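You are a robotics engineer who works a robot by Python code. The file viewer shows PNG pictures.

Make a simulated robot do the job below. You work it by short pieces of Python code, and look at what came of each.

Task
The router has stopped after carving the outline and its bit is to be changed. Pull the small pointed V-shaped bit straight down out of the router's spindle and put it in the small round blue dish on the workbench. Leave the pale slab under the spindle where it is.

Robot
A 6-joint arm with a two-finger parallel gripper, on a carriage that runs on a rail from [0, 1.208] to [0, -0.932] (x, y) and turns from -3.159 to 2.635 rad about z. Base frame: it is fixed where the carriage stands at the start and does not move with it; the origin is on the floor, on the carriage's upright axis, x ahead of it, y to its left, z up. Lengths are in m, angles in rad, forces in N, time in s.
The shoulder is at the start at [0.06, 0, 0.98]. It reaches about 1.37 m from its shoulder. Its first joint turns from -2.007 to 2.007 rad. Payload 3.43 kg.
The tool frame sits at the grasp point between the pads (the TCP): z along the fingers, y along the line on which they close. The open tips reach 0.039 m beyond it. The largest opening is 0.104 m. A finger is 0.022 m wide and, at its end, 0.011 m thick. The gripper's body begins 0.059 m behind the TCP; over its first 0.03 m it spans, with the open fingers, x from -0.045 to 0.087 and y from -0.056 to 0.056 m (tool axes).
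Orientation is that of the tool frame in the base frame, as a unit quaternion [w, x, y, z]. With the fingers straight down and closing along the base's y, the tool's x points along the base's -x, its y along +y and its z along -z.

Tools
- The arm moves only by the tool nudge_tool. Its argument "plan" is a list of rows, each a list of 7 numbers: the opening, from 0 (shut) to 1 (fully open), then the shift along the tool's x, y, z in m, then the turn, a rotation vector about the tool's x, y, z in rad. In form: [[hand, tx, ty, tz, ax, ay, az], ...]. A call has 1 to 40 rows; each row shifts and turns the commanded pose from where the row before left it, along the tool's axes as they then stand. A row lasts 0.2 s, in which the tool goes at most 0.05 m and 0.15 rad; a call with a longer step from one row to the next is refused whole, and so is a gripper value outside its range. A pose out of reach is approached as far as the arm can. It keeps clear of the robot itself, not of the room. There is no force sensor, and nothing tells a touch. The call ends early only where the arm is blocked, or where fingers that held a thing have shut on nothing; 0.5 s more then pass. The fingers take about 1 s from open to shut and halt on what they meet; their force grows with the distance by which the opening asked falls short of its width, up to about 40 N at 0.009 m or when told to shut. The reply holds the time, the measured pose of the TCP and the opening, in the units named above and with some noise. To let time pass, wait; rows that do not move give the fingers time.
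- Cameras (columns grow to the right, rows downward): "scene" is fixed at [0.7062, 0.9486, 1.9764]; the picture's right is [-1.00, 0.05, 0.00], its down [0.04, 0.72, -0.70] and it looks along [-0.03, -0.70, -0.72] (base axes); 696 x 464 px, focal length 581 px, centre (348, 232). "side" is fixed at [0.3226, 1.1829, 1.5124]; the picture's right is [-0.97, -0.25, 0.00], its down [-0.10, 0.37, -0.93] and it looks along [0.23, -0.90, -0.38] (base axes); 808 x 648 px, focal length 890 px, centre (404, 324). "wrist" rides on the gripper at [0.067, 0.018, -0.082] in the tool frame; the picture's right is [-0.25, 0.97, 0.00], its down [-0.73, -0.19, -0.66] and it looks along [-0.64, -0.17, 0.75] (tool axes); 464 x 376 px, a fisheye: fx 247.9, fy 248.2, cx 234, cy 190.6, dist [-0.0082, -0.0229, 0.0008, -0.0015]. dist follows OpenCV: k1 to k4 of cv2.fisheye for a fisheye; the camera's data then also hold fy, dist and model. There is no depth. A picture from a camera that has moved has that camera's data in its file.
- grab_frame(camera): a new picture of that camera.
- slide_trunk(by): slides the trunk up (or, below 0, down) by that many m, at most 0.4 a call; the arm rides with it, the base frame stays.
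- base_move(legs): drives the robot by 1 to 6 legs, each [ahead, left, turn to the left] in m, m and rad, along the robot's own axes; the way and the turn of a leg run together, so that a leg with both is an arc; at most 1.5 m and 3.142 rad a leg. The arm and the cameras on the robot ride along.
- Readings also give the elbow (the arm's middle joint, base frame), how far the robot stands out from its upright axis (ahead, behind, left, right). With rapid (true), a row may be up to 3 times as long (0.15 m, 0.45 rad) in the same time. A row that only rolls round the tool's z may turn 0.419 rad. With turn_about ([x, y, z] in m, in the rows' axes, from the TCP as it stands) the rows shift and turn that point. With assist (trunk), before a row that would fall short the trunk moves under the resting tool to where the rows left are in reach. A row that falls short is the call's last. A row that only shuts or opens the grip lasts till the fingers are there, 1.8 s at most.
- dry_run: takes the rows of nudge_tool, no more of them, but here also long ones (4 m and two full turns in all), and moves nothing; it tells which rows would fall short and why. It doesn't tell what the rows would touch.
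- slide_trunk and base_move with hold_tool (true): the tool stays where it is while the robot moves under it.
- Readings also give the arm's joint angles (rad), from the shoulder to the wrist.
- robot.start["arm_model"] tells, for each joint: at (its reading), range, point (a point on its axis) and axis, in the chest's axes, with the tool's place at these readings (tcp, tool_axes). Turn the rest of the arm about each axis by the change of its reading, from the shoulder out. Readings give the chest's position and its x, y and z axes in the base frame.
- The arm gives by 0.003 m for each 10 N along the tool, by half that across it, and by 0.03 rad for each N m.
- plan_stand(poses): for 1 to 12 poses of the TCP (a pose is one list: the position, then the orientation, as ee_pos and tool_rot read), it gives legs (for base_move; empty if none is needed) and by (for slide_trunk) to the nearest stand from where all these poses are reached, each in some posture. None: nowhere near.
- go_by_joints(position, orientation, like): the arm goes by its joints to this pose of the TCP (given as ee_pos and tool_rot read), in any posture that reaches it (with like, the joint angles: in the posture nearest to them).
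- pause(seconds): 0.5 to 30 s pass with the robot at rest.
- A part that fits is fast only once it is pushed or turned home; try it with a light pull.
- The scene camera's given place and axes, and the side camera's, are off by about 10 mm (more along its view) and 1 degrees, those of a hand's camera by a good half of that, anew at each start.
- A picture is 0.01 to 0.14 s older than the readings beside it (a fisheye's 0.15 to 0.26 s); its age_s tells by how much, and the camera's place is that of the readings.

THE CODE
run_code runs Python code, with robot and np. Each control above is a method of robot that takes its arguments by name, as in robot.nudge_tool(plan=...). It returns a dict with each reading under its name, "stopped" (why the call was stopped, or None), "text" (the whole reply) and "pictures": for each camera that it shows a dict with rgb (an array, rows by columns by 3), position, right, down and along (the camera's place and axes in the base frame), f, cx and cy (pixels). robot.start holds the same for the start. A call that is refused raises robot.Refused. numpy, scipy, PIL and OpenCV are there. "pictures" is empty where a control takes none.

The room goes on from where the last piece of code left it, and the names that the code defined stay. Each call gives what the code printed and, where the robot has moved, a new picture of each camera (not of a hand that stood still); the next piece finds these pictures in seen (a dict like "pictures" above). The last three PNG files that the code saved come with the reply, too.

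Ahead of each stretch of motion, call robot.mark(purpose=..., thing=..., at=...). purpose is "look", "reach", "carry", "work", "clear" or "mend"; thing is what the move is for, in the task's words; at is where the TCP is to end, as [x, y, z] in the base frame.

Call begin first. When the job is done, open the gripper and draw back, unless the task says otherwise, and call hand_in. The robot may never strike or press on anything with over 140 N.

Request:
begin()

```text
The code runs in /workdir/runs/start0.
clock: 0.0
ee_pos: [0.9871, -0.0568, 1.1374]
tool_rot: [0.001, 0.001, 1.0, -0.001]
gripper_width: 0.1041
joint angles: [0.063, 0.705, 0.0, 1.234, 0.0, 1.203, -0.063]
elbow: [0.5415, -0.0316, 1.4777]
trunk travel left (down, up): [-0.595, 0.395]
robot x, y, heading: [-0.0006, -0.0027, -0.003]
stands out: [1.04, 0.255, 1.438, 1.162]
chest position: [-0.0001, -0.0012, 0.9796]
chest axes: [[1.0, 0.0, 0.0], [0.0, 1.0, 0.0], [0.0, 0.0, 1.0]]
at 0 s; pictures: scene, wrist, side
```

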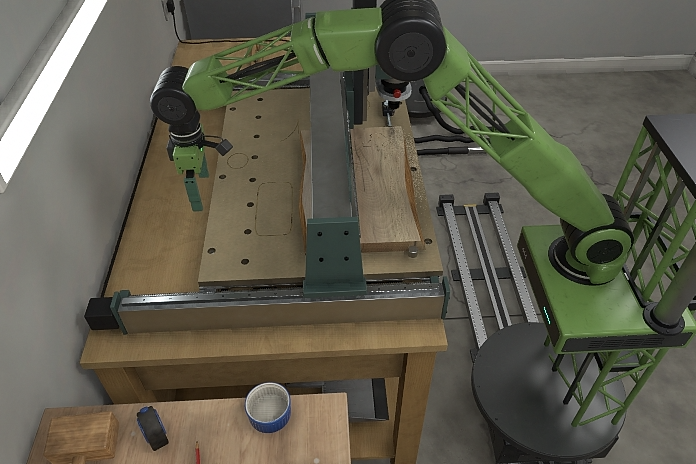

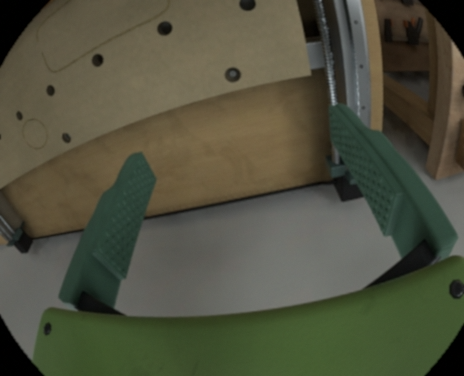

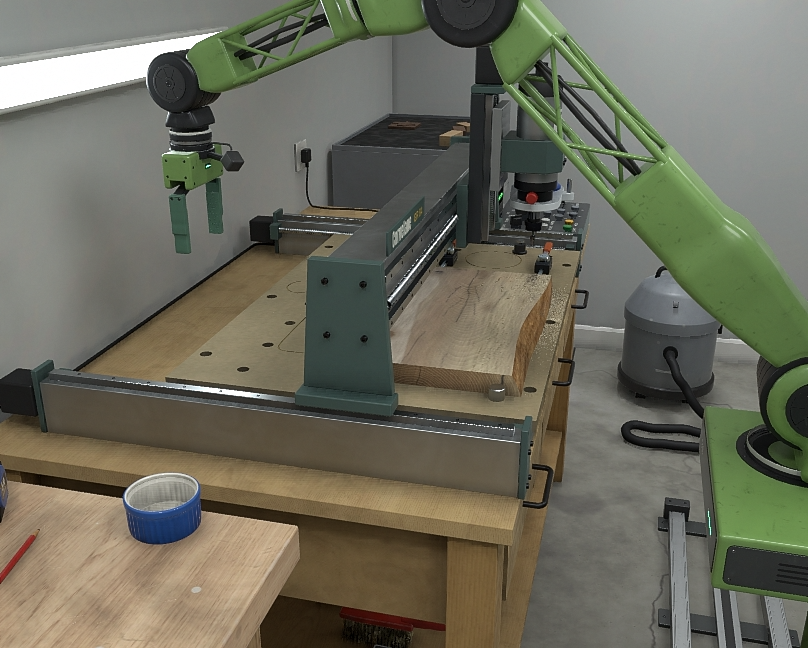

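```python
from PIL import Image
import cv2
s=robot.start
for k,v in s.items():
    if k not in('pictures','text'): print(k,v)
for c,p in s['pictures'].items():
    print(c,{k:v for k,v in p.items() if k!='rgb'})
def crop(p,box,name,sc=6):
    im=Image.fromarray(p['rgb']).crop(box); im=im.resize((im.width*sc,im.height*sc),Image.BICUBIC); im.save(name)
crop(s['pictures']['scene'],(340,50,450,170),'a.png',8)
crop(s['pictures']['side'],(470,150,600,300),'b.png',7)
```

```text
stopped None
clock 0.0
ee_pos [0.9871, -0.0568, 1.1374]
tool_rot [0.001, 0.001, 1.0, -0.001]
gripper_width 0.1041
joint angles [0.063, 0.705, 0.0, 1.234, 0.0, 1.203, -0.063]
elbow [0.5415, -0.0316, 1.4777]
trunk travel left (down, up) [-0.595, 0.395]
robot x, y, heading [-0.0006, -0.0027, -0.003]
stands out [1.04, 0.255, 1.438, 1.162]
chest position [-0.0001, -0.0012, 0.9796]
chest axes [[1.0, 0.0, 0.0], [0.0, 1.0, 0.0], [0.0, 0.0, 1.0]]
arm_model {'at': [0.06231, 0.70599, 0.0, 1.23377, -0.00017, 1.20183, -0.06213], 'range': [[-1.95477, 1.95477], [-0.31416, 2.70526], [0.0, 0.0], [0.03491, 2.56563], [-2.86234, 2.86234], [-2.00713, 2.00713], [-3.00197, 3.00197]], 'point': [[0.06, 0.0, -0.1], [0.06, 0.0, 0.0], [0.194, -0.0084, 0.1575], [0.542, -0.03, 0.495], [0.6957, -0.0396, 0.4852], [0.9869, -0.0578, 0.3724], [0.9869, -0.0578, 0.3024]], 'axis': [[0.0, 0.0, -1.0], [0.0622, 0.9981, 0.0], [0.0, 0.0, 0.0], [0.0622, 0.9981, 0.0], [0.9309, -0.058, -0.3606], [0.0622, 0.9981, -0.0001], [0.0, -0.0001, -1.0]], 'slides': [False, False, False, False, False, False, False], 'tcp': [0.9869, -0.0578, 0.1579], 'tool_axes': [[-1.0, 0.0001, 0.0], [0.0001, 1.0, -0.0001], [0.0, -0.0001, -1.0]]}
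scene {'position': array([0.7062, 0.9486, 1.9764]), 'right': array([-0.9988,  0.0489,  0.    ]), 'down': array([ 0.035 ,  0.7155, -0.6977]), 'along': array([-0.0341, -0.6969, -0.7164]), 'f': 580.9, 'cx': 348.0, 'cy': 232.0, 'age_s': 0.116}
wrist {'position': array([ 0.9203, -0.0403,  1.2197]), 'right': array([2.522e-01, 9.677e-01, 2.000e-04]), 'down': array([ 0.7307, -0.1906,  0.6556]), 'along': array([ 0.6344, -0.1652, -0.7551]), 'f': 247.9, 'cx': 234.0, 'cy': 190.6, 'fy': 248.2, 'dist': array([-0.0082, -0.0229,  0.0008, -0.0015]), 'model': 'fisheye', 'age_s': 0.221}
side {'position': array([0.3226, 1.1829, 1.5124]), 'right': array([-0.9674, -0.2531,  0.    ]), 'down': array([-0.096 ,  0.3671, -0.9252]), 'along': array([ 0.2341, -0.8951, -0.3795]), 'f': 890.2, 'cx': 404.0, 'cy': 324.0, 'age_s': 0.065}
at 0 s; pictures: a.png, b.png
```

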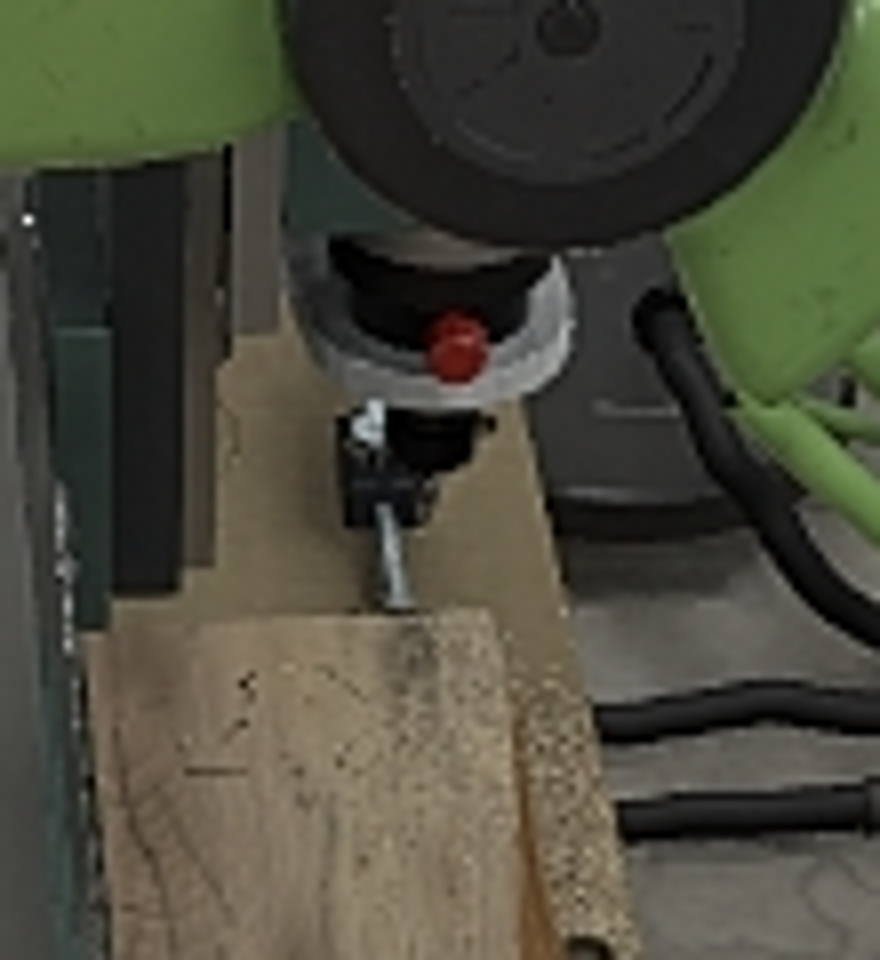

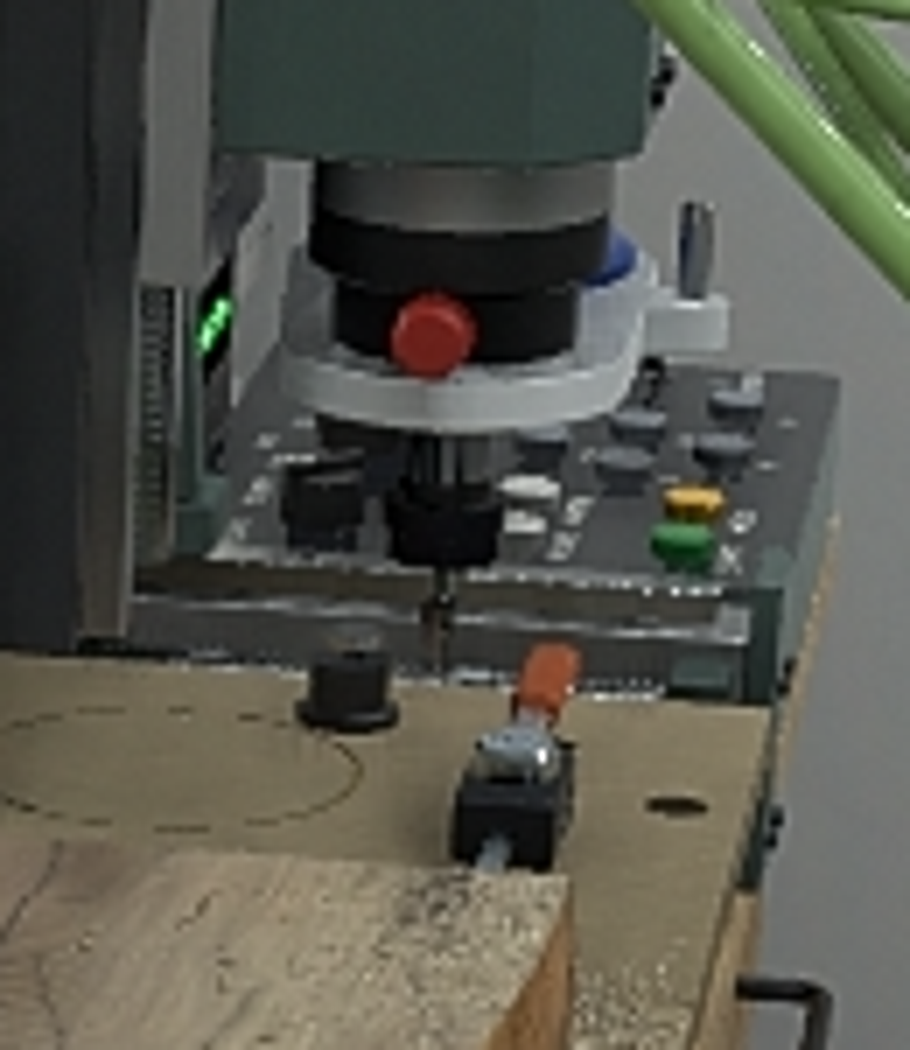

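```python
def avg(cam,n=8):
    ps=[robot.grab_frame(camera=cam)['pictures'][cam] for i in range(n)]
    p=dict(ps[-1]); p['rgb']=np.clip(np.mean([q['rgb'].astype(float) for q in ps],0),0,255).astype(np.uint8); return p
S0=avg('scene');D0=avg('side')
def crop(p,box,name,sc=6,gam=1.0):
    a=p['rgb'].astype(float)/255
    a=(a**gam*255).astype(np.uint8)
    im=Image.fromarray(a).crop(box); im=im.resize((im.width*sc,im.height*sc),Image.BICUBIC); im.save(name)
crop(S0,(370,75,420,135),'a.png',16,0.6)
crop(D0,(505,185,565,265),'b.png',12,0.6)
def ray(p,u,v):
    if p.get('model')=='fisheye':
        K=np.array([[p['f'],0,p['cx']],[0,p['fy'],p['cy']],[0,0,1]])
        x,y=cv2.fisheye.undistortPoints(np.array([[[u,v]]],float),K,np.array(p['dist'],float))[0,0]
    else:
        x=(u-p['cx'])/p['f'];y=(v-p['cy'])/p['f']
    d=x*np.array(p['right'])+y*np.array(p['down'])+np.array(p['along'])
    return np.array(p['position']),d/np.linalg.norm(d)
def tri(*rs):
    A=np.zeros((3,3));b=np.zeros(3)
    for o,d in rs:
        M=np.eye(3)-np.outer(d,d);A+=M;b+=M@o
    X=np.linalg.solve(A,b)
    return X.round(4),[round(np.linalg.norm(np.cross(X-o,d)),4) for o,d in rs]
def proj(p,X):
    d=np.array(X)-p['position'];c=np.array([d@p['right'],d@p['down'],d@p['along']])
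    if p.get('model')=='fisheye':
        r=np.hypot(c[0],c[1]);th=np.arctan2(r,c[2]);k=p['dist']
        td=th*(1+k[0]*th**2+k[1]*th**4+k[2]*th**6+k[3]*th**8)
        return np.array([p['cx']+p['f']*td*c[0]/r,p['cy']+p['fy']*td*c[1]/r])
    return np.array([p['cx']+p['f']*c[0]/c[2],p['cy']+p['f']*c[1]/c[2]])
for n,a,b in [('red',(397.1,93.5),(531.8,198)),('bit',(393,112),(532.5,238)),('dish top',(268.5,402),(162,492)),('slab far corner',(401.5,126.5),(551,275)),('slab near corner',(420.5,241),(514,377)),('gantry top 1',(306.5,220),(308,259)),('gantry top 2',(358,219),(383,264)),('bench corner',(346,393.5),(298,527)),('tip',(197,210),(183,252)),('tip2',(204,177),(216,232))]:
    print(n,tri(ray(S0,*a),ray(D0,*b)))
```

```text
red (array([ 0.5026, -0.4222,  1.105 ]), [np.float64(0.0028), np.float64(0.0028)])
bit (array([ 0.5031, -0.4688,  1.0145]), [np.float64(0.0039), np.float64(0.0039)])
dish top (array([0.8333, 0.381 , 0.9233]), [np.float64(0.0029), np.float64(0.0029)])
slab far corner (array([ 0.4671, -0.5199,  0.9258]), [np.float64(0.0034), np.float64(0.0034)])
slab near corner (array([ 0.4732, -0.0398,  0.9223]), [np.float64(0.004), np.float64(0.004)])
gantry top 1 (array([0.7491, 0.0826, 1.1278]), [np.float64(0.0017), np.float64(0.0017)])
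gantry top 2 (array([0.6411, 0.0866, 1.1304]), [np.float64(0.0027), np.float64(0.0027)])
bench corner (array([0.6781, 0.3432, 0.875 ]), [np.float64(0.0036), np.float64(0.0036)])
tip (array([ 0.9905, -0.0014,  1.091 ]), [np.float64(0.0052), np.float64(0.0052)])
tip2 (array([ 0.9888, -0.1136,  1.0912]), [np.float64(0.0052), np.float64(0.0052)])
at 0 s; pictures: a.png, b.png
```

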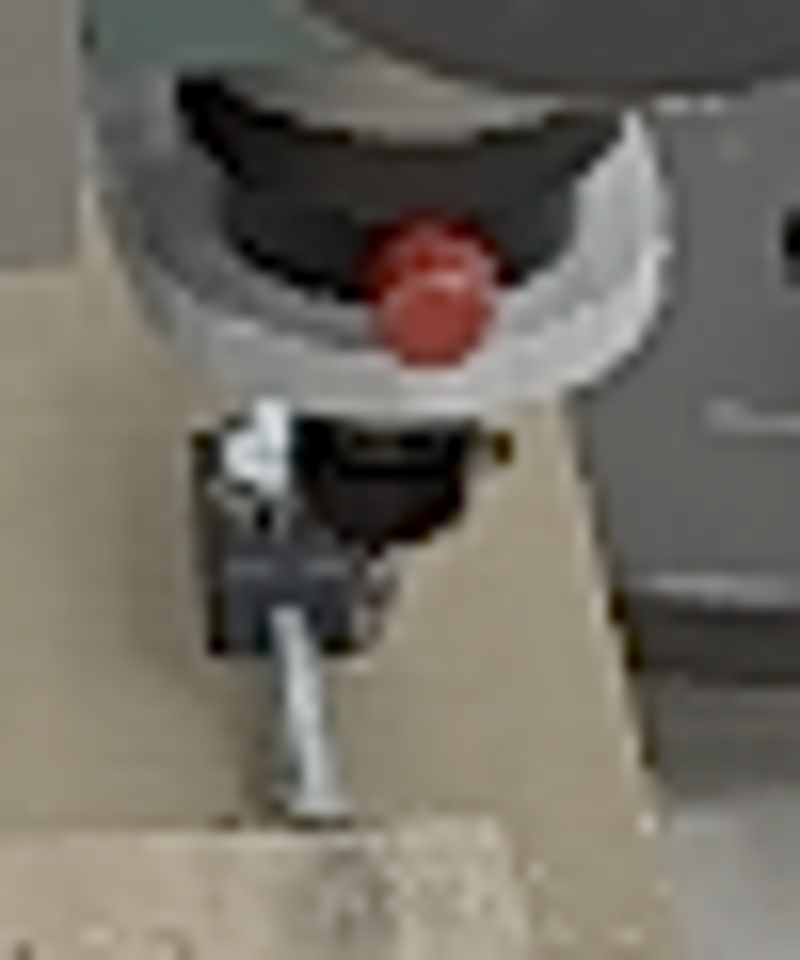

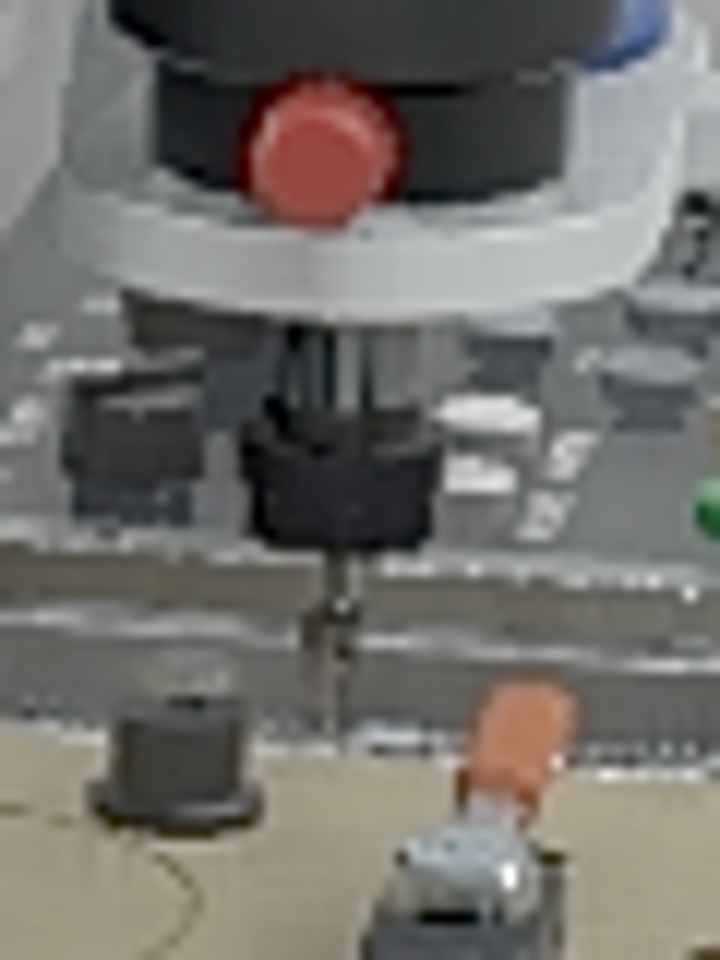

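```python
crop(D0,(135,40,265,265),'a.png',5,0.8)
crop(D0,(105,460,225,560),'b.png',8,0.9)
crop(D0,(420,20,620,300),'c.png',4,0.7)
def onz(p,u,v,z):
    o,d=ray(p,u,v);return (o+d*(z-o[2])/d[2]).round(4)
def ony(p,u,v,y):
    o,d=ray(p,u,v);return (o+d*(y-o[1])/d[1]).round(4)
for n,u,v in [('nut bottom',533.5,229.5),('head top',532.7,236),('tip',532.5,246),('ring R',561,202),('ring L',510,202),('mount R',563,170),('mount top R',564,140),('tower top',488,47)]:
    print(n,ony(D0,u,v,-0.469))
print('hole',tri(ray(S0,428.5,241),ray(D0,530,389.5)))
print('board corner',tri(ray(S0,443,271),ray(D0,537,420)))
```

```text
nut bottom [ 0.4988 -0.469   1.0338]
head top [ 0.4996 -0.469   1.0208]
tip [ 0.4989 -0.469   1.0009]
ring R [ 0.4505 -0.469   1.0908]
ring L [ 0.5462 -0.469   1.0845]
mount R [ 0.4508 -0.469   1.1513]
mount top R [ 0.4527 -0.469   1.2064]
tower top [ 0.5987 -0.469   1.3659]
hole (array([ 0.4485, -0.0637,  0.8939]), [np.float64(0.0019), np.float64(0.0019)])
board corner (array([0.4269, 0.0393, 0.8965]), [np.float64(0.0035), np.float64(0.0035)])
at 0 s; pictures: a.png, b.png, c.png
```

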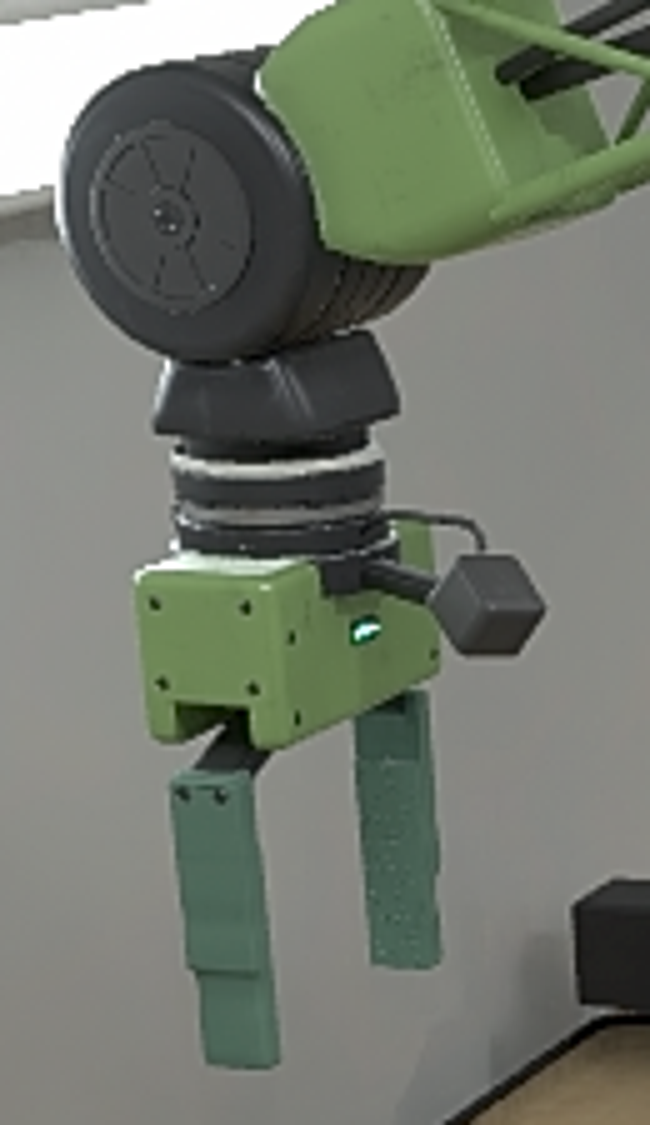

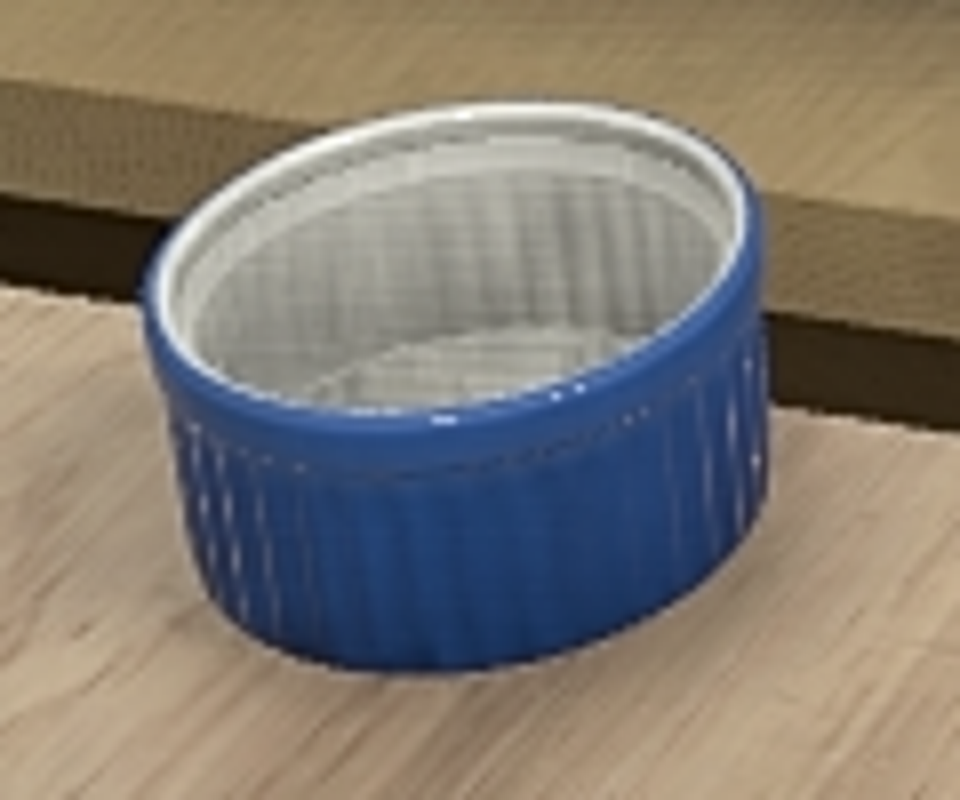

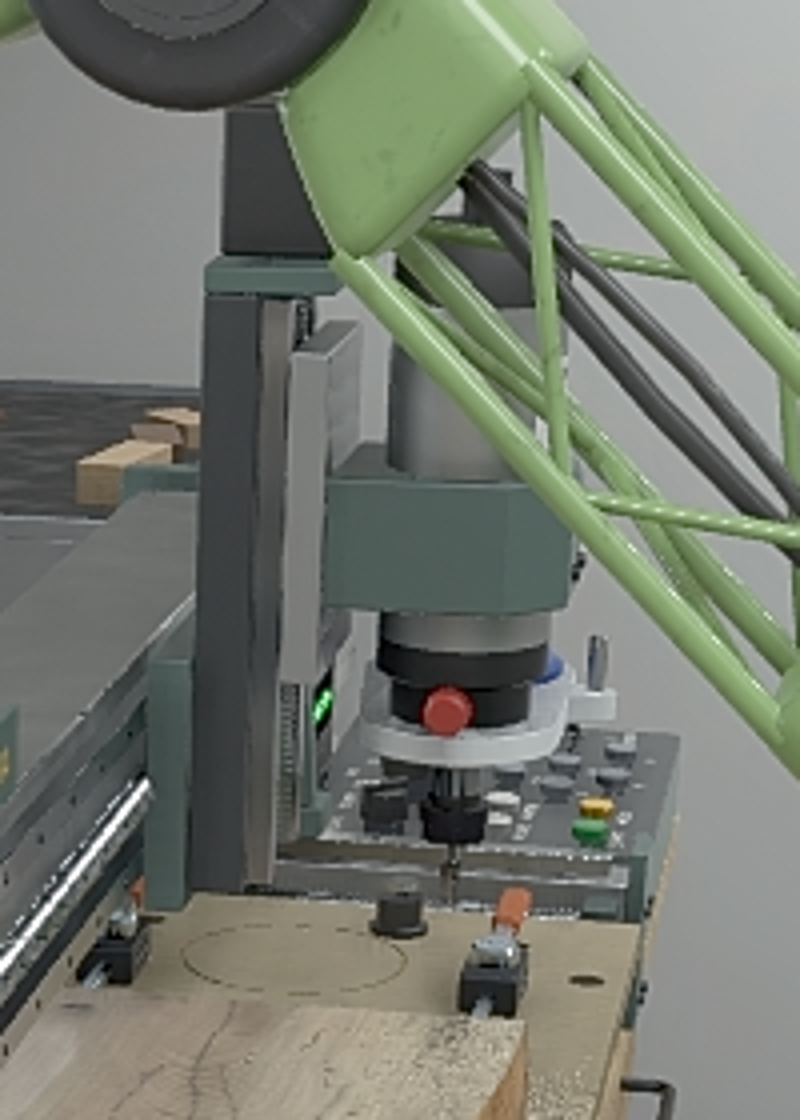

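```python
from scipy.spatial.transform import Rotation as Ro, Slerp
from scipy.optimize import least_squares
from scipy.interpolate import CubicSpline, PchipInterpolator
np.set_printoptions(precision=4,suppress=True,linewidth=160)
AM=s['arm_model'];q0=np.array(AM['at']);PT=np.array(AM['point']);AX=np.array(AM['axis']);RG=np.array(AM['range'])
CH=np.array(s['chest position'])
def fk(q,full=False):
    R=np.eye(3);t=np.zeros(3);pts=[]
    for i in range(7):
        pts.append(R@PT[i]+t+CH)
        if i==2: continue
        Ri=Ro.from_rotvec(AX[i]/np.linalg.norm(AX[i])*(q[i]-q0[i])).as_matrix()
        t=t+R@(PT[i]-Ri@PT[i]);R=R@Ri
    P=R@np.array(AM['tcp'])+t+CH;M=R@np.array(AM['tool_axes']).T
    return (P,M,pts) if full else (P,M)
idx=[0,1,3,4,5,6]
def ik(P,M,qi):
    def f(x):
        q=np.zeros(7);q[idx]=x;p,m=fk(q)
        return np.r_[p-P,0.3*Ro.from_matrix(m.T@M).as_rotvec()]
    r=least_squares(f,np.array(qi)[idx]);q=np.zeros(7);q[idx]=r.x;return q
def Q2M(q): return Ro.from_quat([q[1],q[2],q[3],q[0]]).as_matrix()
def rows_from(P0,M0,poses,hands):
    rows=[];P,M=np.array(P0),M0
    for (p,m),h in zip(poses,hands):
        rows.append([float(h)]+[float(x) for x in M.T@(p-P)]+[float(x) for x in Ro.from_matrix(M.T@m).as_rotvec()]);P,M=p,m
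    return rows
MH=np.array([[0,0,1.],[0,-1,0],[1,0,0]]).T
PL=np.array([0.385,-0.469,1.018])
qL=ik(PL,MH,[1.3,0.8,0,2.5,-1.9,1.57,0]);print(qL)
qL2=ik(PL,MH,[1.3,0.8,0,2.5,1.9,1.57,0]);print(qL2)
boxes={'gantry':([0.62,-1.0,0.8],[0.77,0.11,1.14]),'tower':([0.55,-0.56,0.98],[0.66,-0.38,1.42]),'spindle':([0.43,-0.56,1.06],[0.57,-0.40,1.37]),'nut':([0.48,-0.49,0.99],[0.52,-0.45,1.07]),'table':([0.40,-1.1,0.7],[1.25,0.2,0.94]),'bench':([0.67,0.33,0.7],[1.3,1.2,0.875])}
def sd(p,b):
    lo,hi=map(np.array,b);d=np.maximum(lo-p,p-hi);return np.linalg.norm(np.maximum(d,0))+min(d.max(),0)
def spheres(q,w=0.104):
    P,M,pts=fk(q,True);L=[]
    for z in(0.03,0,-0.03):
        for sy in(-1,1):L.append(('fing',P+M@[0,sy*(w/2+.006),z],0.014))
    for y in(-.045,0,.045):L.append(('body',P+M@[0,y,-0.085],0.04))
    L.append(('cam',P+M@[.072,.018,-.087],0.022));L.append(('fl',P+M@[0,0,-.15],0.045));L.append(('wr',pts[5],0.07))
    for a in np.linspace(0,1,6):L.append(('fore',pts[4]*(1-a)+pts[5]*a,0.06));L.append(('up',pts[1]*(1-a)+pts[3]*a,0.08))
    L.append(('elb',pts[3],0.11));return L
def clear(q,w=0.104): return min((round(float(sd(c,b)-r),3),n,k) for n,c,r in spheres(q,w) for k,b in boxes.items())
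qE=qL if qL[5]>0 and abs(qL[4])<2.8 else qL2
for a in np.linspace(0,1,16):
    q=q0+(qE-q0)*a;P,M=fk(q);print(round(a,2),P,M[:,2],clear(q))
```

```text
[ 1.3388  0.6941  0.      2.54   -4.4813  1.592  -0.0901]
[ 1.3388  0.6941  0.      2.54    1.8019  1.592  -0.0901]
0.0 [ 0.9868 -0.059   1.1375] [ 0.     -0.0001 -1.    ] (0.146, 'cam', 'gantry')
0.07 [ 0.9465 -0.1083  1.1026] [-0.0913  0.1276 -0.9876] (0.108, 'cam', 'gantry')
0.13 [ 0.9035 -0.1511  1.0739] [-0.151   0.268  -0.9515] (0.069, 'cam', 'gantry')
0.2 [ 0.8597 -0.1878  1.0513] [-0.1743  0.4128 -0.894 ] (0.03, 'cam', 'gantry')
0.27 [ 0.8164 -0.2194  1.0344] [-0.1589  0.5525 -0.8182] (-0.009, 'cam', 'gantry')
0.33 [ 0.7746 -0.247   1.0225] [-0.1053  0.6774 -0.728 ] (-0.058, 'body', 'gantry')
0.4 [ 0.7347 -0.2718  1.0151] [-0.0165  0.7782 -0.6278] (-0.11, 'body', 'gantry')
0.47 [ 0.6969 -0.295   1.0111] [ 0.1019  0.8466 -0.5223] (-0.108, 'body', 'gantry')
0.53 [ 0.6608 -0.3175  1.0099] [ 0.2421  0.8764 -0.4164] (-0.121, 'wr', 'tower')
0.6 [ 0.6256 -0.3401  1.0106] [ 0.3946  0.8633 -0.3147] (-0.124, 'fore', 'spindle')
0.67 [ 0.5906 -0.3631  1.0124] [ 0.5488  0.806  -0.2218] (-0.09, 'fore', 'spindle')
0.73 [ 0.5546 -0.3864  1.0146] [ 0.6939  0.706  -0.1416] (-0.058, 'cam', 'spindle')
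0.8 [ 0.5168 -0.4097  1.0166] [ 0.8197  0.5675 -0.0773] (-0.042, 'cam', 'spindle')
0.87 [ 0.4762 -0.432   1.018 ] [ 0.9171  0.3974 -0.0314] (-0.02, 'fing', 'nut')
0.93 [ 0.4324 -0.4522  1.0185] [ 0.9788  0.2048 -0.0054] (0.0, 'fing', 'nut')
1.0 [ 0.385 -0.469  1.018] [ 1. -0. -0.] (0.031, 'fing', 'spindle')
at 0 s; pictures: none, as the robot has not moved
```

```python
from scipy.special import comb
def bez(C,a):
    n=len(C)-1;return sum(comb(n,i)*a**i*(1-a)**(n-i)*C[i] for i in range(n+1))
def opt_path(qa,qb,need,nc=4,w=lambda a:0.104,init=None,q4max=2.53):
    A=np.linspace(0,1,30)
    def mk(x):
        C=[qa]
        for c in x.reshape(nc,6):
            q=np.zeros(7);q[idx]=c;C.append(q)
        return C+[qb]
    LO=np.array([b[0] for b in boxes.values()]);HI=np.array([b[1] for b in boxes.values()])
    def f(x):
        C=mk(x);qs=np.array([bez(C,a) for a in A]);r=[];Ps=[]
        for a,q in zip(A,qs):
            sp=spheres(q,w(a));c=np.array([t[1] for t in sp]);rad=np.array([t[2] for t in sp]);Ps.append((c[2]+c[3])/2)
            d=np.maximum(LO[None]-c[:,None],c[:,None]-HI[None]);D=np.linalg.norm(np.maximum(d,0),axis=2)+np.minimum(d.max(2),0)-rad[:,None]
            r+=list(8*np.maximum(need(a)-D.min(0),0));r.append(10*max(q[3]-q4max,0));r.append(10*max(q[5]-1.92,0))
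        Ps=np.array(Ps)
        return np.r_[r,0.4*np.diff(qs,axis=0).ravel(),2*np.diff(Ps,axis=0).ravel(),5*np.diff(Ps,2,axis=0).ravel()]
    x0=np.array([(qa+(qb-qa)*(i+1)/(nc+1)+(0 if init is None else init[i]))[idx] for i in range(nc)]).ravel()
    return mk(least_squares(f,x0,max_nfev=25).x)
yaw=np.radians(5);MH5=Ro.from_euler('z',yaw).as_matrix()@MH
B=np.array([0.500,-0.469,1.02]);PL=B-0.115*MH5[:,2]
qE=ik(PL,MH5,qL2);print(qE)
C=opt_path(q0,qE,lambda a:0.07 if a<0.8 else 0.07-(a-0.8)*0.17,w=lambda a:0.104-0.06*a,init=[np.array([-0.1,-0.5,0,0.2,0,0,0])]*4)
def sample(C,dp=0.04,dr=0.12,ease=True):
    A=np.linspace(0,1,300);F=[fk(bez(C,a)) for a in A]
    ds=[max(np.linalg.norm(F[i+1][0]-F[i][0])/dp,Ro.from_matrix(F[i][1].T@F[i+1][1]).magnitude()/dr) for i in range(299)]
    S=np.r_[0,np.cumsum(ds)];n=int(np.ceil(S[-1]))+2
    wt=np.ones(n);wt[0]=wt[-1]=0.35;wt[1]=wt[-2]=0.7
    return np.interp(np.cumsum(wt)/wt.sum()*S[-1],S,A)
aa=sample(C)
for a in aa:
    q=bez(C,a);P,M=fk(q);print(round(a,2),P,M[:,2],q[idx].round(2),clear(q,0.104-0.06*a))
poses=[fk(bez(C,a)) for a in aa]
rows=rows_from(s['ee_pos'],Q2M(s['tool_rot']),poses,np.interp(aa,[0,0.3,0.9,1],[1,1,0.42,0.42]))
print(len(rows),robot.dry_run(plan=rows)['text'])
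```

```text
[ 1.3493  0.6923  0.      2.4787  1.7049  1.5747 -0.0291]
0.01 [ 0.9765 -0.0621  1.1459] [ 0.0041  0.0068 -1.    ] [ 0.07  0.69  1.26  0.01  1.19 -0.07] (0.141, 'cam', 'gantry')
0.04 [ 0.9558 -0.0684  1.1627] [ 0.0163  0.0212 -0.9996] [ 0.08  0.64  1.31  0.02  1.18 -0.08] (0.135, 'cam', 'gantry')
0.07 [ 0.9257 -0.077   1.1862] [ 0.041   0.0434 -0.9982] [ 0.1   0.58  1.38  0.05  1.15 -0.09] (0.132, 'cam', 'gantry')
0.11 [ 0.8946 -0.0854  1.2083] [ 0.0718  0.0682 -0.9951] [ 0.12  0.52  1.45  0.08  1.11 -0.09] (0.114, 'fing', 'gantry')
0.15 [ 0.8619 -0.0935  1.2282] [ 0.106   0.0952 -0.9898] [ 0.14  0.46  1.52  0.12  1.08 -0.09] (0.09, 'fing', 'gantry')
0.19 [ 0.8276 -0.1016  1.2452] [ 0.1414  0.124  -0.9822] [ 0.17  0.4   1.59  0.17  1.04 -0.09] (0.073, 'fing', 'gantry')
0.23 [ 0.7918 -0.1097  1.2586] [ 0.1764  0.1534 -0.9723] [ 0.2   0.34  1.66  0.22  1.01 -0.09] (0.068, 'fing', 'gantry')
0.26 [ 0.7548 -0.118   1.268 ] [ 0.2101  0.1823 -0.9605] [ 0.24  0.28  1.74  0.28  0.98 -0.08] (0.073, 'fing', 'gantry')
0.3 [ 0.717  -0.1266  1.2731] [ 0.242   0.2097 -0.9473] [ 0.27  0.22  1.82  0.34  0.95 -0.08] (0.077, 'fing', 'gantry')
0.34 [ 0.679  -0.1356  1.2738] [ 0.2717  0.2348 -0.9333] [ 0.32  0.17  1.89  0.4   0.92 -0.08] (0.076, 'fing', 'gantry')
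0.37 [ 0.6412 -0.1449  1.2702] [ 0.2993  0.257  -0.9189] [ 0.37  0.13  1.97  0.46  0.9  -0.08] (0.071, 'fing', 'gantry')
0.41 [ 0.6041 -0.1546  1.2627] [ 0.3246  0.2762 -0.9046] [ 0.42  0.09  2.05  0.52  0.88 -0.07] (0.068, 'fing', 'gantry')
0.44 [ 0.5684 -0.1647  1.2516] [ 0.3476  0.2925 -0.8908] [ 0.48  0.06  2.12  0.58  0.86 -0.07] (0.08, 'fing', 'gantry')
0.48 [ 0.5356 -0.1747  1.2382] [ 0.3677  0.3061 -0.8781] [ 0.54  0.03  2.19  0.64  0.86 -0.07] (0.088, 'fing', 'gantry')
0.51 [ 0.506  -0.1847  1.2234] [ 0.3854  0.3179 -0.8662] [ 0.61  0.02  2.25  0.69  0.85 -0.06] (0.082, 'wr', 'spindle')
0.54 [ 0.4792 -0.1946  1.2077] [ 0.4014  0.3292 -0.8547] [ 0.67  0.01  2.3   0.74  0.85 -0.06] (0.071, 'wr', 'spindle')
0.57 [ 0.455  -0.2047  1.1917] [ 0.4166  0.3407 -0.8428] [ 0.74  0.02  2.35  0.79  0.85 -0.06] (0.068, 'wr', 'spindle')
0.6 [ 0.4332 -0.2151  1.1758] [ 0.432   0.3532 -0.8299] [ 0.8   0.03  2.39  0.82  0.86 -0.05] (0.071, 'wr', 'spindle')
0.63 [ 0.4137 -0.2257  1.1601] [ 0.4484  0.367  -0.815 ] [ 0.87  0.04  2.43  0.86  0.87 -0.04] (0.078, 'wr', 'spindle')
0.66 [ 0.3963 -0.2369  1.1449] [ 0.4671  0.3822 -0.7973] [ 0.93  0.07  2.46  0.9   0.88 -0.04] (0.087, 'wr', 'spindle')
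0.68 [ 0.3809 -0.2488  1.1303] [ 0.489   0.3986 -0.7759] [ 1.    0.1   2.48  0.93  0.9  -0.03] (0.079, 'body', 'spindle')
0.71 [ 0.3675 -0.2614  1.1163] [ 0.515   0.4153 -0.7499] [ 1.06  0.13  2.5   0.96  0.92 -0.02] (0.072, 'body', 'spindle')
0.74 [ 0.356  -0.2748  1.1029] [ 0.5458  0.4313 -0.7184] [ 1.12  0.17  2.52  0.99  0.95 -0.01] (0.068, 'body', 'spindle')
0.76 [ 0.3464 -0.2891  1.0902] [ 0.5818  0.445  -0.6808] [ 1.17  0.22  2.53  1.02  0.98 -0.  ] (0.07, 'body', 'spindle')
0.79 [ 0.3389 -0.3045  1.0781] [ 0.6229  0.4548 -0.6365] [1.22 0.27 2.53 1.06 1.02 0.01] (0.075, 'body', 'spindle')
0.82 [ 0.3335 -0.3207  1.0666] [ 0.6687  0.4585 -0.5853] [1.27 0.32 2.53 1.1  1.06 0.01] (0.074, 'fing', 'spindle')
0.84 [ 0.3305 -0.338   1.0559] [ 0.7182  0.4542 -0.5271] [1.31 0.37 2.53 1.14 1.1  0.02] (0.064, 'fing', 'spindle')
0.87 [ 0.3301 -0.3563  1.0461] [ 0.7698  0.4399 -0.4625] [1.34 0.43 2.52 1.19 1.15 0.02] (0.056, 'fing', 'spindle')
0.89 [ 0.3325 -0.3755  1.0374] [ 0.8216  0.4137 -0.3921] [1.37 0.48 2.51 1.25 1.21 0.02] (0.052, 'fing', 'spindle')
0.91 [ 0.3378 -0.3956  1.0301] [ 0.8713  0.3745 -0.3171] [1.38 0.53 2.51 1.32 1.27 0.02] (0.051, 'fing', 'spindle')
0.94 [ 0.3459 -0.4164  1.0244] [ 0.9162  0.3217 -0.2391] [1.39 0.58 2.5  1.4  1.34 0.02] (0.048, 'fing', 'spindle')
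0.96 [ 0.3568 -0.4375  1.0206] [ 0.9535  0.2557 -0.1596] [1.38 0.62 2.49 1.49 1.41 0.01] (0.043, 'fing', 'spindle')
0.98 [ 0.3699 -0.4583  1.019 ] [ 0.9807  0.178  -0.0806] [ 1.37  0.66  2.48  1.59  1.49 -0.01] (0.036, 'fing', 'spindle')
0.99 [ 0.3801 -0.4723  1.0194] [ 0.9926  0.1182 -0.0265] [ 1.36  0.68  2.48  1.67  1.55 -0.02] (0.031, 'fing', 'spindle')
1.0 [ 0.3854 -0.479   1.02  ] [ 0.9962  0.0872 -0.    ] [ 1.35  0.69  2.48  1.7   1.57 -0.03] (0.028, 'fing', 'spindle')
35 would fall short: row 12, 13, 14, 15, 16, 17, 18, 19, 20, 21, 22, 23, 24, 25, 26, 27, 28, 29, 30 (row 12: the arm would meet the robot's body; short by 0.039 m and 0.105 rad; another posture of the arm reaches the last pose; with assist the robot looks for a place from which the rows are in reach)
at 0 s; pictures: scene, wrist, side
```

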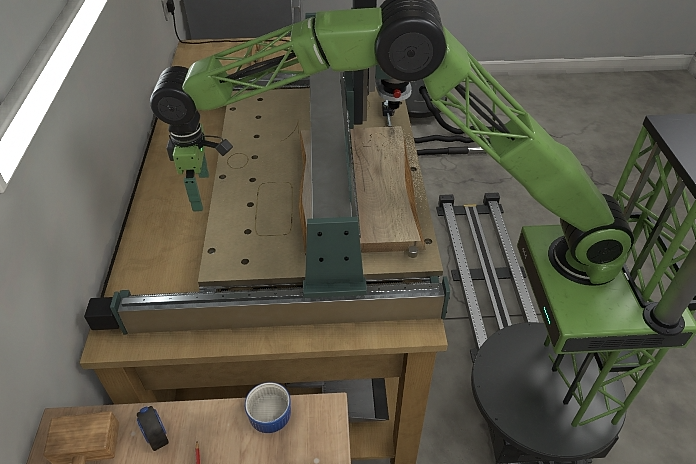

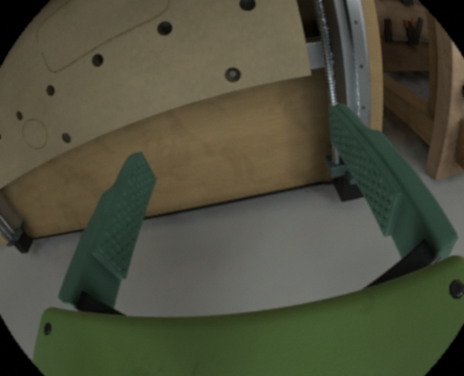

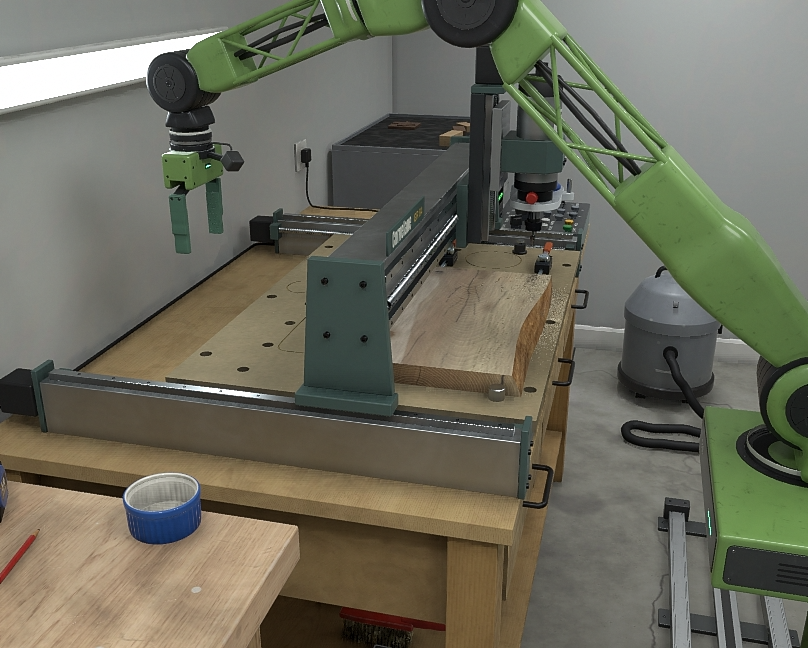

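```python
def opt_path(qa,qb,need,nc=4,w=lambda a:0.104,init=None,q4max=2.53,q2min=0.22,x0=None):
    A=np.linspace(0,1,30)
    def mk(x):
        C=[qa]
        for c in x.reshape(nc,6):
            q=np.zeros(7);q[idx]=c;C.append(q)
        return C+[qb]
    LO=np.array([b[0] for b in boxes.values()]);HI=np.array([b[1] for b in boxes.values()])
    def f(x):
        C=mk(x);qs=np.array([bez(C,a) for a in A]);r=[];Ps=[]
        for a,q in zip(A,qs):
            sp=spheres(q,w(a));c=np.array([t[1] for t in sp]);rad=np.array([t[2] for t in sp]);Ps.append((c[2]+c[3])/2)
            d=np.maximum(LO[None]-c[:,None],c[:,None]-HI[None]);D=np.linalg.norm(np.maximum(d,0),axis=2)+np.minimum(d.max(2),0)-rad[:,None]
            r+=list(8*np.maximum(need(a)-D.min(0),0));r.append(10*max(q[3]-q4max,0));r.append(10*max(q[5]-1.92,0));r.append(10*max(q2min-q[1],0));r.append(3*max(0.5-q[5],0))
        Ps=np.array(Ps)
        return np.r_[r,0.4*np.diff(qs,axis=0).ravel(),2*np.diff(Ps,axis=0).ravel(),5*np.diff(Ps,2,axis=0).ravel()]
    if x0 is None: x0=np.array([(qa+(qb-qa)*(i+1)/(nc+1)+(0 if init is None else init[i]))[idx] for i in range(nc)]).ravel()
    return mk(least_squares(f,x0,max_nfev=40).x)
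C1=opt_path(q0,qE,lambda a:0.07 if a<0.8 else 0.07-(a-0.8)*0.17,w=lambda a:0.104-0.06*a,x0=np.array([c[idx] for c in C[1:-1]]).ravel())
aa=sample(C1)
for a in aa:
    q=bez(C1,a);P,M=fk(q);print(round(a,2),P,M[:,2],q[idx].round(2),clear(q,0.104-0.06*a))
poses=[fk(bez(C1,a)) for a in aa]
rows=rows_from(s['ee_pos'],Q2M(s['tool_rot']),poses,np.interp(aa,[0,0.8,1],[1,0.42,0.42]))
print(len(rows),robot.dry_run(plan=rows[:40])['text'])
```

```text
0.01 [ 0.9833 -0.0594  1.1437] [-0.0074  0.0328 -0.9994] [ 0.07  0.7   1.23  0.03  1.22 -0.06] (0.147, 'cam', 'gantry')
0.02 [ 0.9758 -0.0594  1.1554] [-0.0198  0.1    -0.9948] [ 0.09  0.69  1.23  0.1   1.25 -0.05] (0.151, 'cam', 'gantry')
0.03 [ 0.9642 -0.0581  1.1706] [-0.0324  0.1975 -0.9798] [ 0.11  0.67  1.23  0.2   1.29 -0.04] (0.156, 'cam', 'gantry')
0.05 [ 0.9517 -0.0557  1.1846] [-0.0392  0.2947 -0.9548] [ 0.13  0.66  1.25  0.3   1.33 -0.03] (0.156, 'fing', 'gantry')
0.07 [ 0.9387 -0.0527  1.1977] [-0.0406  0.3895 -0.9201] [ 0.15  0.64  1.27  0.4   1.35 -0.01] (0.139, 'fing', 'gantry')
0.08 [ 0.9251 -0.0492  1.21  ] [-0.0366  0.4801 -0.8764] [0.17 0.62 1.31 0.5  1.38 0.  ] (0.124, 'fing', 'gantry')
0.1 [ 0.911  -0.0457  1.2216] [-0.0272  0.5651 -0.8246] [0.19 0.6  1.34 0.59 1.39 0.02] (0.109, 'fing', 'gantry')
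0.12 [ 0.8965 -0.0425  1.2324] [-0.0122  0.6431 -0.7657] [0.21 0.58 1.39 0.69 1.41 0.03] (0.095, 'fing', 'gantry')
0.14 [ 0.8814 -0.0396  1.2424] [ 0.0082  0.713  -0.7011] [0.23 0.56 1.44 0.78 1.42 0.05] (0.084, 'fing', 'gantry')
0.15 [ 0.8657 -0.0373  1.2513] [ 0.0342  0.774  -0.6323] [0.25 0.53 1.5  0.87 1.43 0.07] (0.074, 'fing', 'gantry')
0.17 [ 0.849  -0.0356  1.2591] [ 0.0656  0.8253 -0.5608] [0.27 0.51 1.56 0.96 1.44 0.08] (0.069, 'fing', 'gantry')
0.19 [ 0.8312 -0.0348  1.2654] [ 0.1023  0.8666 -0.4883] [0.28 0.49 1.63 1.05 1.44 0.1 ] (0.067, 'fing', 'gantry')
0.21 [ 0.8117 -0.0346  1.2701] [ 0.144   0.8976 -0.4166] [0.3  0.46 1.7  1.13 1.45 0.11] (0.069, 'fing', 'gantry')
0.24 [ 0.7901 -0.0353  1.2726] [ 0.1901  0.9182 -0.3475] [0.32 0.43 1.78 1.22 1.45 0.13] (0.074, 'fing', 'gantry')
0.26 [ 0.7654 -0.0366  1.2727] [ 0.2401  0.9286 -0.2831] [0.34 0.4  1.87 1.29 1.45 0.14] (0.078, 'fing', 'gantry')
0.29 [ 0.7361 -0.0385  1.2698] [ 0.293   0.9291 -0.2255] [0.37 0.37 1.97 1.36 1.46 0.15] (0.073, 'wr', 'tower')
0.33 [ 0.7002 -0.041   1.2631] [ 0.3468  0.9208 -0.1782] [0.4  0.34 2.08 1.42 1.46 0.15] (0.072, 'wr', 'tower')
0.36 [ 0.6625 -0.0436  1.2538] [ 0.3898  0.9085 -0.1503] [0.43 0.31 2.18 1.46 1.47 0.15] (0.069, 'body', 'gantry')
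0.4 [ 0.6252 -0.0465  1.2434] [ 0.4194  0.897  -0.1397] [0.46 0.28 2.27 1.47 1.47 0.14] (0.068, 'fing', 'gantry')
0.43 [ 0.5881 -0.0505  1.2323] [ 0.4371  0.8881 -0.1424] [0.5  0.26 2.35 1.46 1.47 0.12] (0.076, 'fing', 'gantry')
0.47 [ 0.5516 -0.0569  1.2206] [ 0.445   0.8818 -0.1566] [0.55 0.24 2.41 1.42 1.47 0.11] (0.08, 'fing', 'gantry')
0.51 [ 0.5162 -0.0676  1.2084] [ 0.446   0.8764 -0.1817] [0.61 0.23 2.47 1.36 1.47 0.08] (0.075, 'wr', 'spindle')
0.56 [ 0.4835 -0.0841  1.1955] [ 0.4454  0.8688 -0.2165] [0.69 0.22 2.5  1.29 1.46 0.06] (0.066, 'wr', 'spindle')
0.6 [ 0.4549 -0.1068  1.1823] [ 0.4493  0.8554 -0.2579] [0.77 0.22 2.52 1.21 1.44 0.03] (0.061, 'wr', 'spindle')
0.64 [ 0.4306 -0.1341  1.169 ] [ 0.4617  0.8345 -0.3006] [0.85 0.22 2.53 1.14 1.41 0.02] (0.061, 'wr', 'spindle')
0.68 [ 0.4095 -0.1641  1.1559] [ 0.4837  0.8063 -0.3406] [0.94 0.23 2.53 1.08 1.39 0.  ] (0.069, 'wr', 'spindle')
0.71 [ 0.3906 -0.1956  1.143 ] [ 0.5144  0.7711 -0.3752] [ 1.02  0.25  2.53  1.04  1.36 -0.  ] (0.085, 'wr', 'spindle')
0.74 [ 0.3731 -0.2278  1.1301] [ 0.5534  0.7292 -0.4025] [ 1.1   0.27  2.52  1.01  1.33 -0.01] (0.071, 'body', 'spindle')
0.78 [ 0.3568 -0.2606  1.117 ] [ 0.6003  0.6805 -0.4203] [ 1.18  0.29  2.51  1.01  1.3  -0.01] (0.065, 'body', 'spindle')
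0.81 [ 0.342  -0.294   1.1035] [ 0.6555  0.6239 -0.4255] [ 1.25  0.33  2.51  1.02  1.28 -0.01] (0.073, 'body', 'spindle')
0.84 [ 0.3303 -0.3271  1.0896] [ 0.7181  0.5597 -0.4136] [ 1.32  0.36  2.5   1.07  1.27 -0.  ] (0.073, 'fing', 'spindle')
0.87 [ 0.3241 -0.356   1.0773] [ 0.7782  0.4961 -0.385 ] [1.36 0.41 2.49 1.13 1.27 0.  ] (0.058, 'fing', 'spindle')
0.9 [ 0.3234 -0.3812  1.0663] [ 0.8335  0.4335 -0.3427] [1.39 0.45 2.49 1.2  1.29 0.  ] (0.052, 'fing', 'spindle')
0.92 [ 0.3277 -0.4038  1.0564] [ 0.8827  0.3705 -0.2891] [1.41 0.49 2.48 1.29 1.32 0.  ] (0.049, 'fing', 'spindle')
0.94 [ 0.3364 -0.4246  1.0474] [ 0.9248  0.3057 -0.2264] [1.41 0.54 2.48 1.38 1.36 0.  ] (0.044, 'fing', 'spindle')
0.96 [ 0.3491 -0.4439  1.0386] [ 0.9585  0.2381 -0.1567] [ 1.4   0.59  2.48  1.48  1.42 -0.01] (0.037, 'fing', 'spindle')
0.98 [ 0.3652 -0.4619  1.0298] [ 0.9826  0.1667 -0.082 ] [ 1.38  0.64  2.48  1.59  1.49 -0.02] (0.03, 'fing', 'spindle')
0.99 [ 0.3784 -0.4735  1.0234] [ 0.9931  0.1142 -0.0276] [ 1.36  0.67  2.48  1.67  1.54 -0.02] (0.028, 'fing', 'spindle')
1.0 [ 0.3854 -0.479   1.02  ] [ 0.9962  0.0872 -0.    ] [ 1.35  0.69  2.48  1.7   1.57 -0.03] (0.028, 'fing', 'spindle')
39 would fall short: row 17, 18, 19, 20, 21, 22, 23, 24, 25, 26, 27, 28, 29, 30, 31, 32, 33, 34 (row 17: the arm would meet the robot's body; short by 0.037 m and 0.122 rad; another posture of the arm reaches the last pose; with assist the robot looks for a place from which the rows are in reach)
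at 0 s; pictures: scene, wrist, side
```

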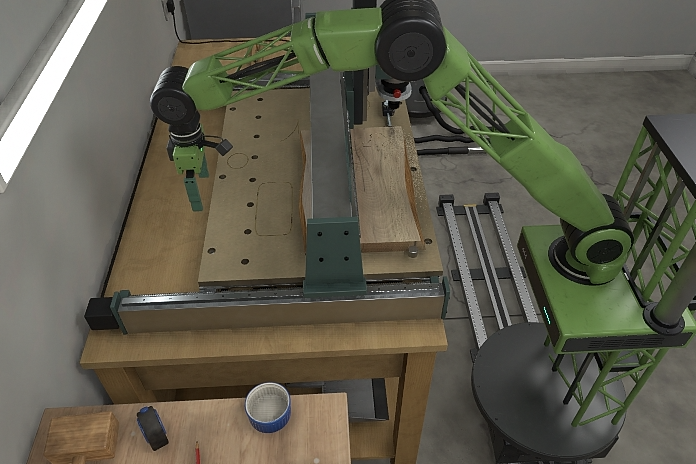

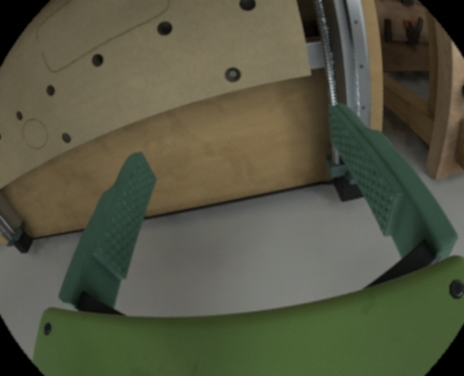

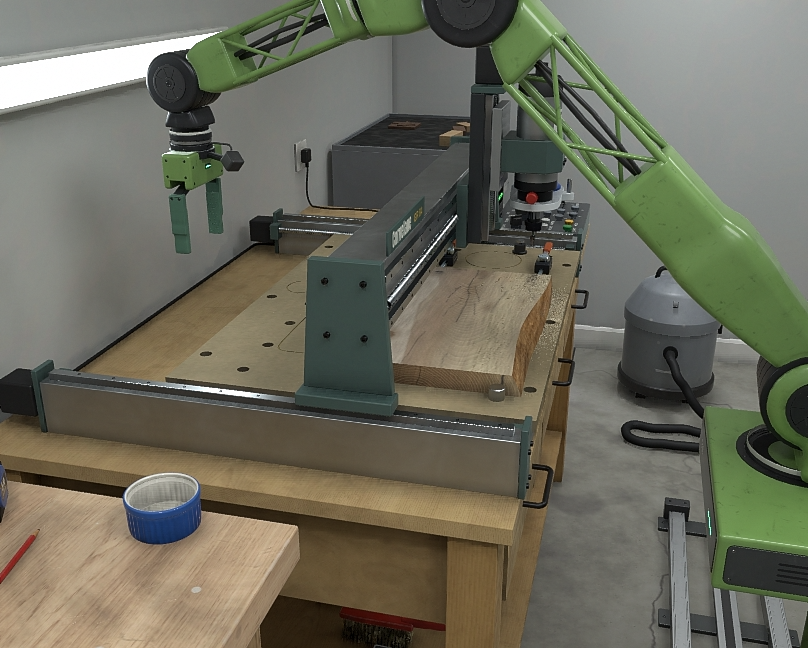

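```python
def M2Q(M):
    q=Ro.from_matrix(M).as_quat();return [float(q[3]),float(q[0]),float(q[1]),float(q[2])]
def probe(*ws,n=18):
    qs=[];a=q0
    for w_ in ws:
        w_=np.array(w_,float);qs+=[a+(w_-a)*t for t in np.linspace(0,1,n+1)[1:]];a=w_
    r=robot.dry_run(plan=rows_from(s['ee_pos'],Q2M(s['tool_rot']),[fk(q) for q in qs],[1]*len(qs)))
    import re
    m=re.search(r'\(row (\d+)',r['text'])
    print(ws,'\n  ',r['text'][:260], qs[int(m.group(1))-1].round(2) if m else '')
probe([0.06,0.5,0,2.5,0,0.5,0],n=30)
probe([0.06,-0.2,0,1.5,0,1.2,0],n=30)
probe([1.35,0.7,0,1.23,1.7,1.57,0],[1.35,0.69,0,2.5,1.7,1.57,0])
probe([0.8,0.7,0,1.23,1.0,1.0,0],[0.8,0.3,0,2.5,1.0,1.0,0])
MD=Q2M(s['tool_rot'])
print(robot.plan_stand(poses=[list(map(float,PL))+M2Q(MH5),[0.475,-0.47,1.02]+M2Q(MH5),[0.475,-0.47,0.98]+M2Q(MH5),[0.833,0.381,0.92]+M2Q(MD)])['text'])
```

```text
([0.06, 0.5, 0, 2.5, 0, 0.5, 0],) 
   every row is in reach 
([0.06, -0.2, 0, 1.5, 0, 1.2, 0],) 
   would fall short: row 29, 30 (row 29: the arm would meet the robot's body; short by 0.021 m and 0.017 rad; the last pose is in reach with the trunk moved by -0.1 m; with assist the robot looks for a place from which the rows are in reach) [ 0.06 -0.17  0.    1.49 -0.    1.2  -0.  ]
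([1.35, 0.7, 0, 1.23, 1.7, 1.57, 0], [1.35, 0.69, 0, 2.5, 1.7, 1.57, 0]) 
   would fall short: row 5, 6, 7, 8, 9, 10, 11, 12, 13, 14, 15, 16, 17, 18, 19, 20, 21, 22, 23, 24, 25, 26, 27, 28, 29, 30, 31, 32, 33, 34, 35, 36 (row 5: the arm would meet the robot's body; short by 0.033 m and 0.105 rad; another posture of the arm reaches the  [ 0.42  0.7   0.    1.23  0.47  1.3  -0.04]
([0.8, 0.7, 0, 1.23, 1.0, 1.0, 0], [0.8, 0.3, 0, 2.5, 1.0, 1.0, 0]) 
   would fall short: row 8, 9, 10, 11, 12, 13, 14, 15, 16, 17, 18, 19, 20, 21, 22, 23, 24, 25, 26, 27, 28, 29, 30, 31, 32, 33, 34, 35, 36 (row 8: the arm would meet the robot's body; short by 0.017 m and 0.052 rad; no clear posture reaches the last pose from here [ 0.39  0.7   0.    1.23  0.44  1.11 -0.03]
legs: [[0.0, 0.0, 0.262]]
by: 0.0
at 0 s; pictures: scene, wrist, side
```

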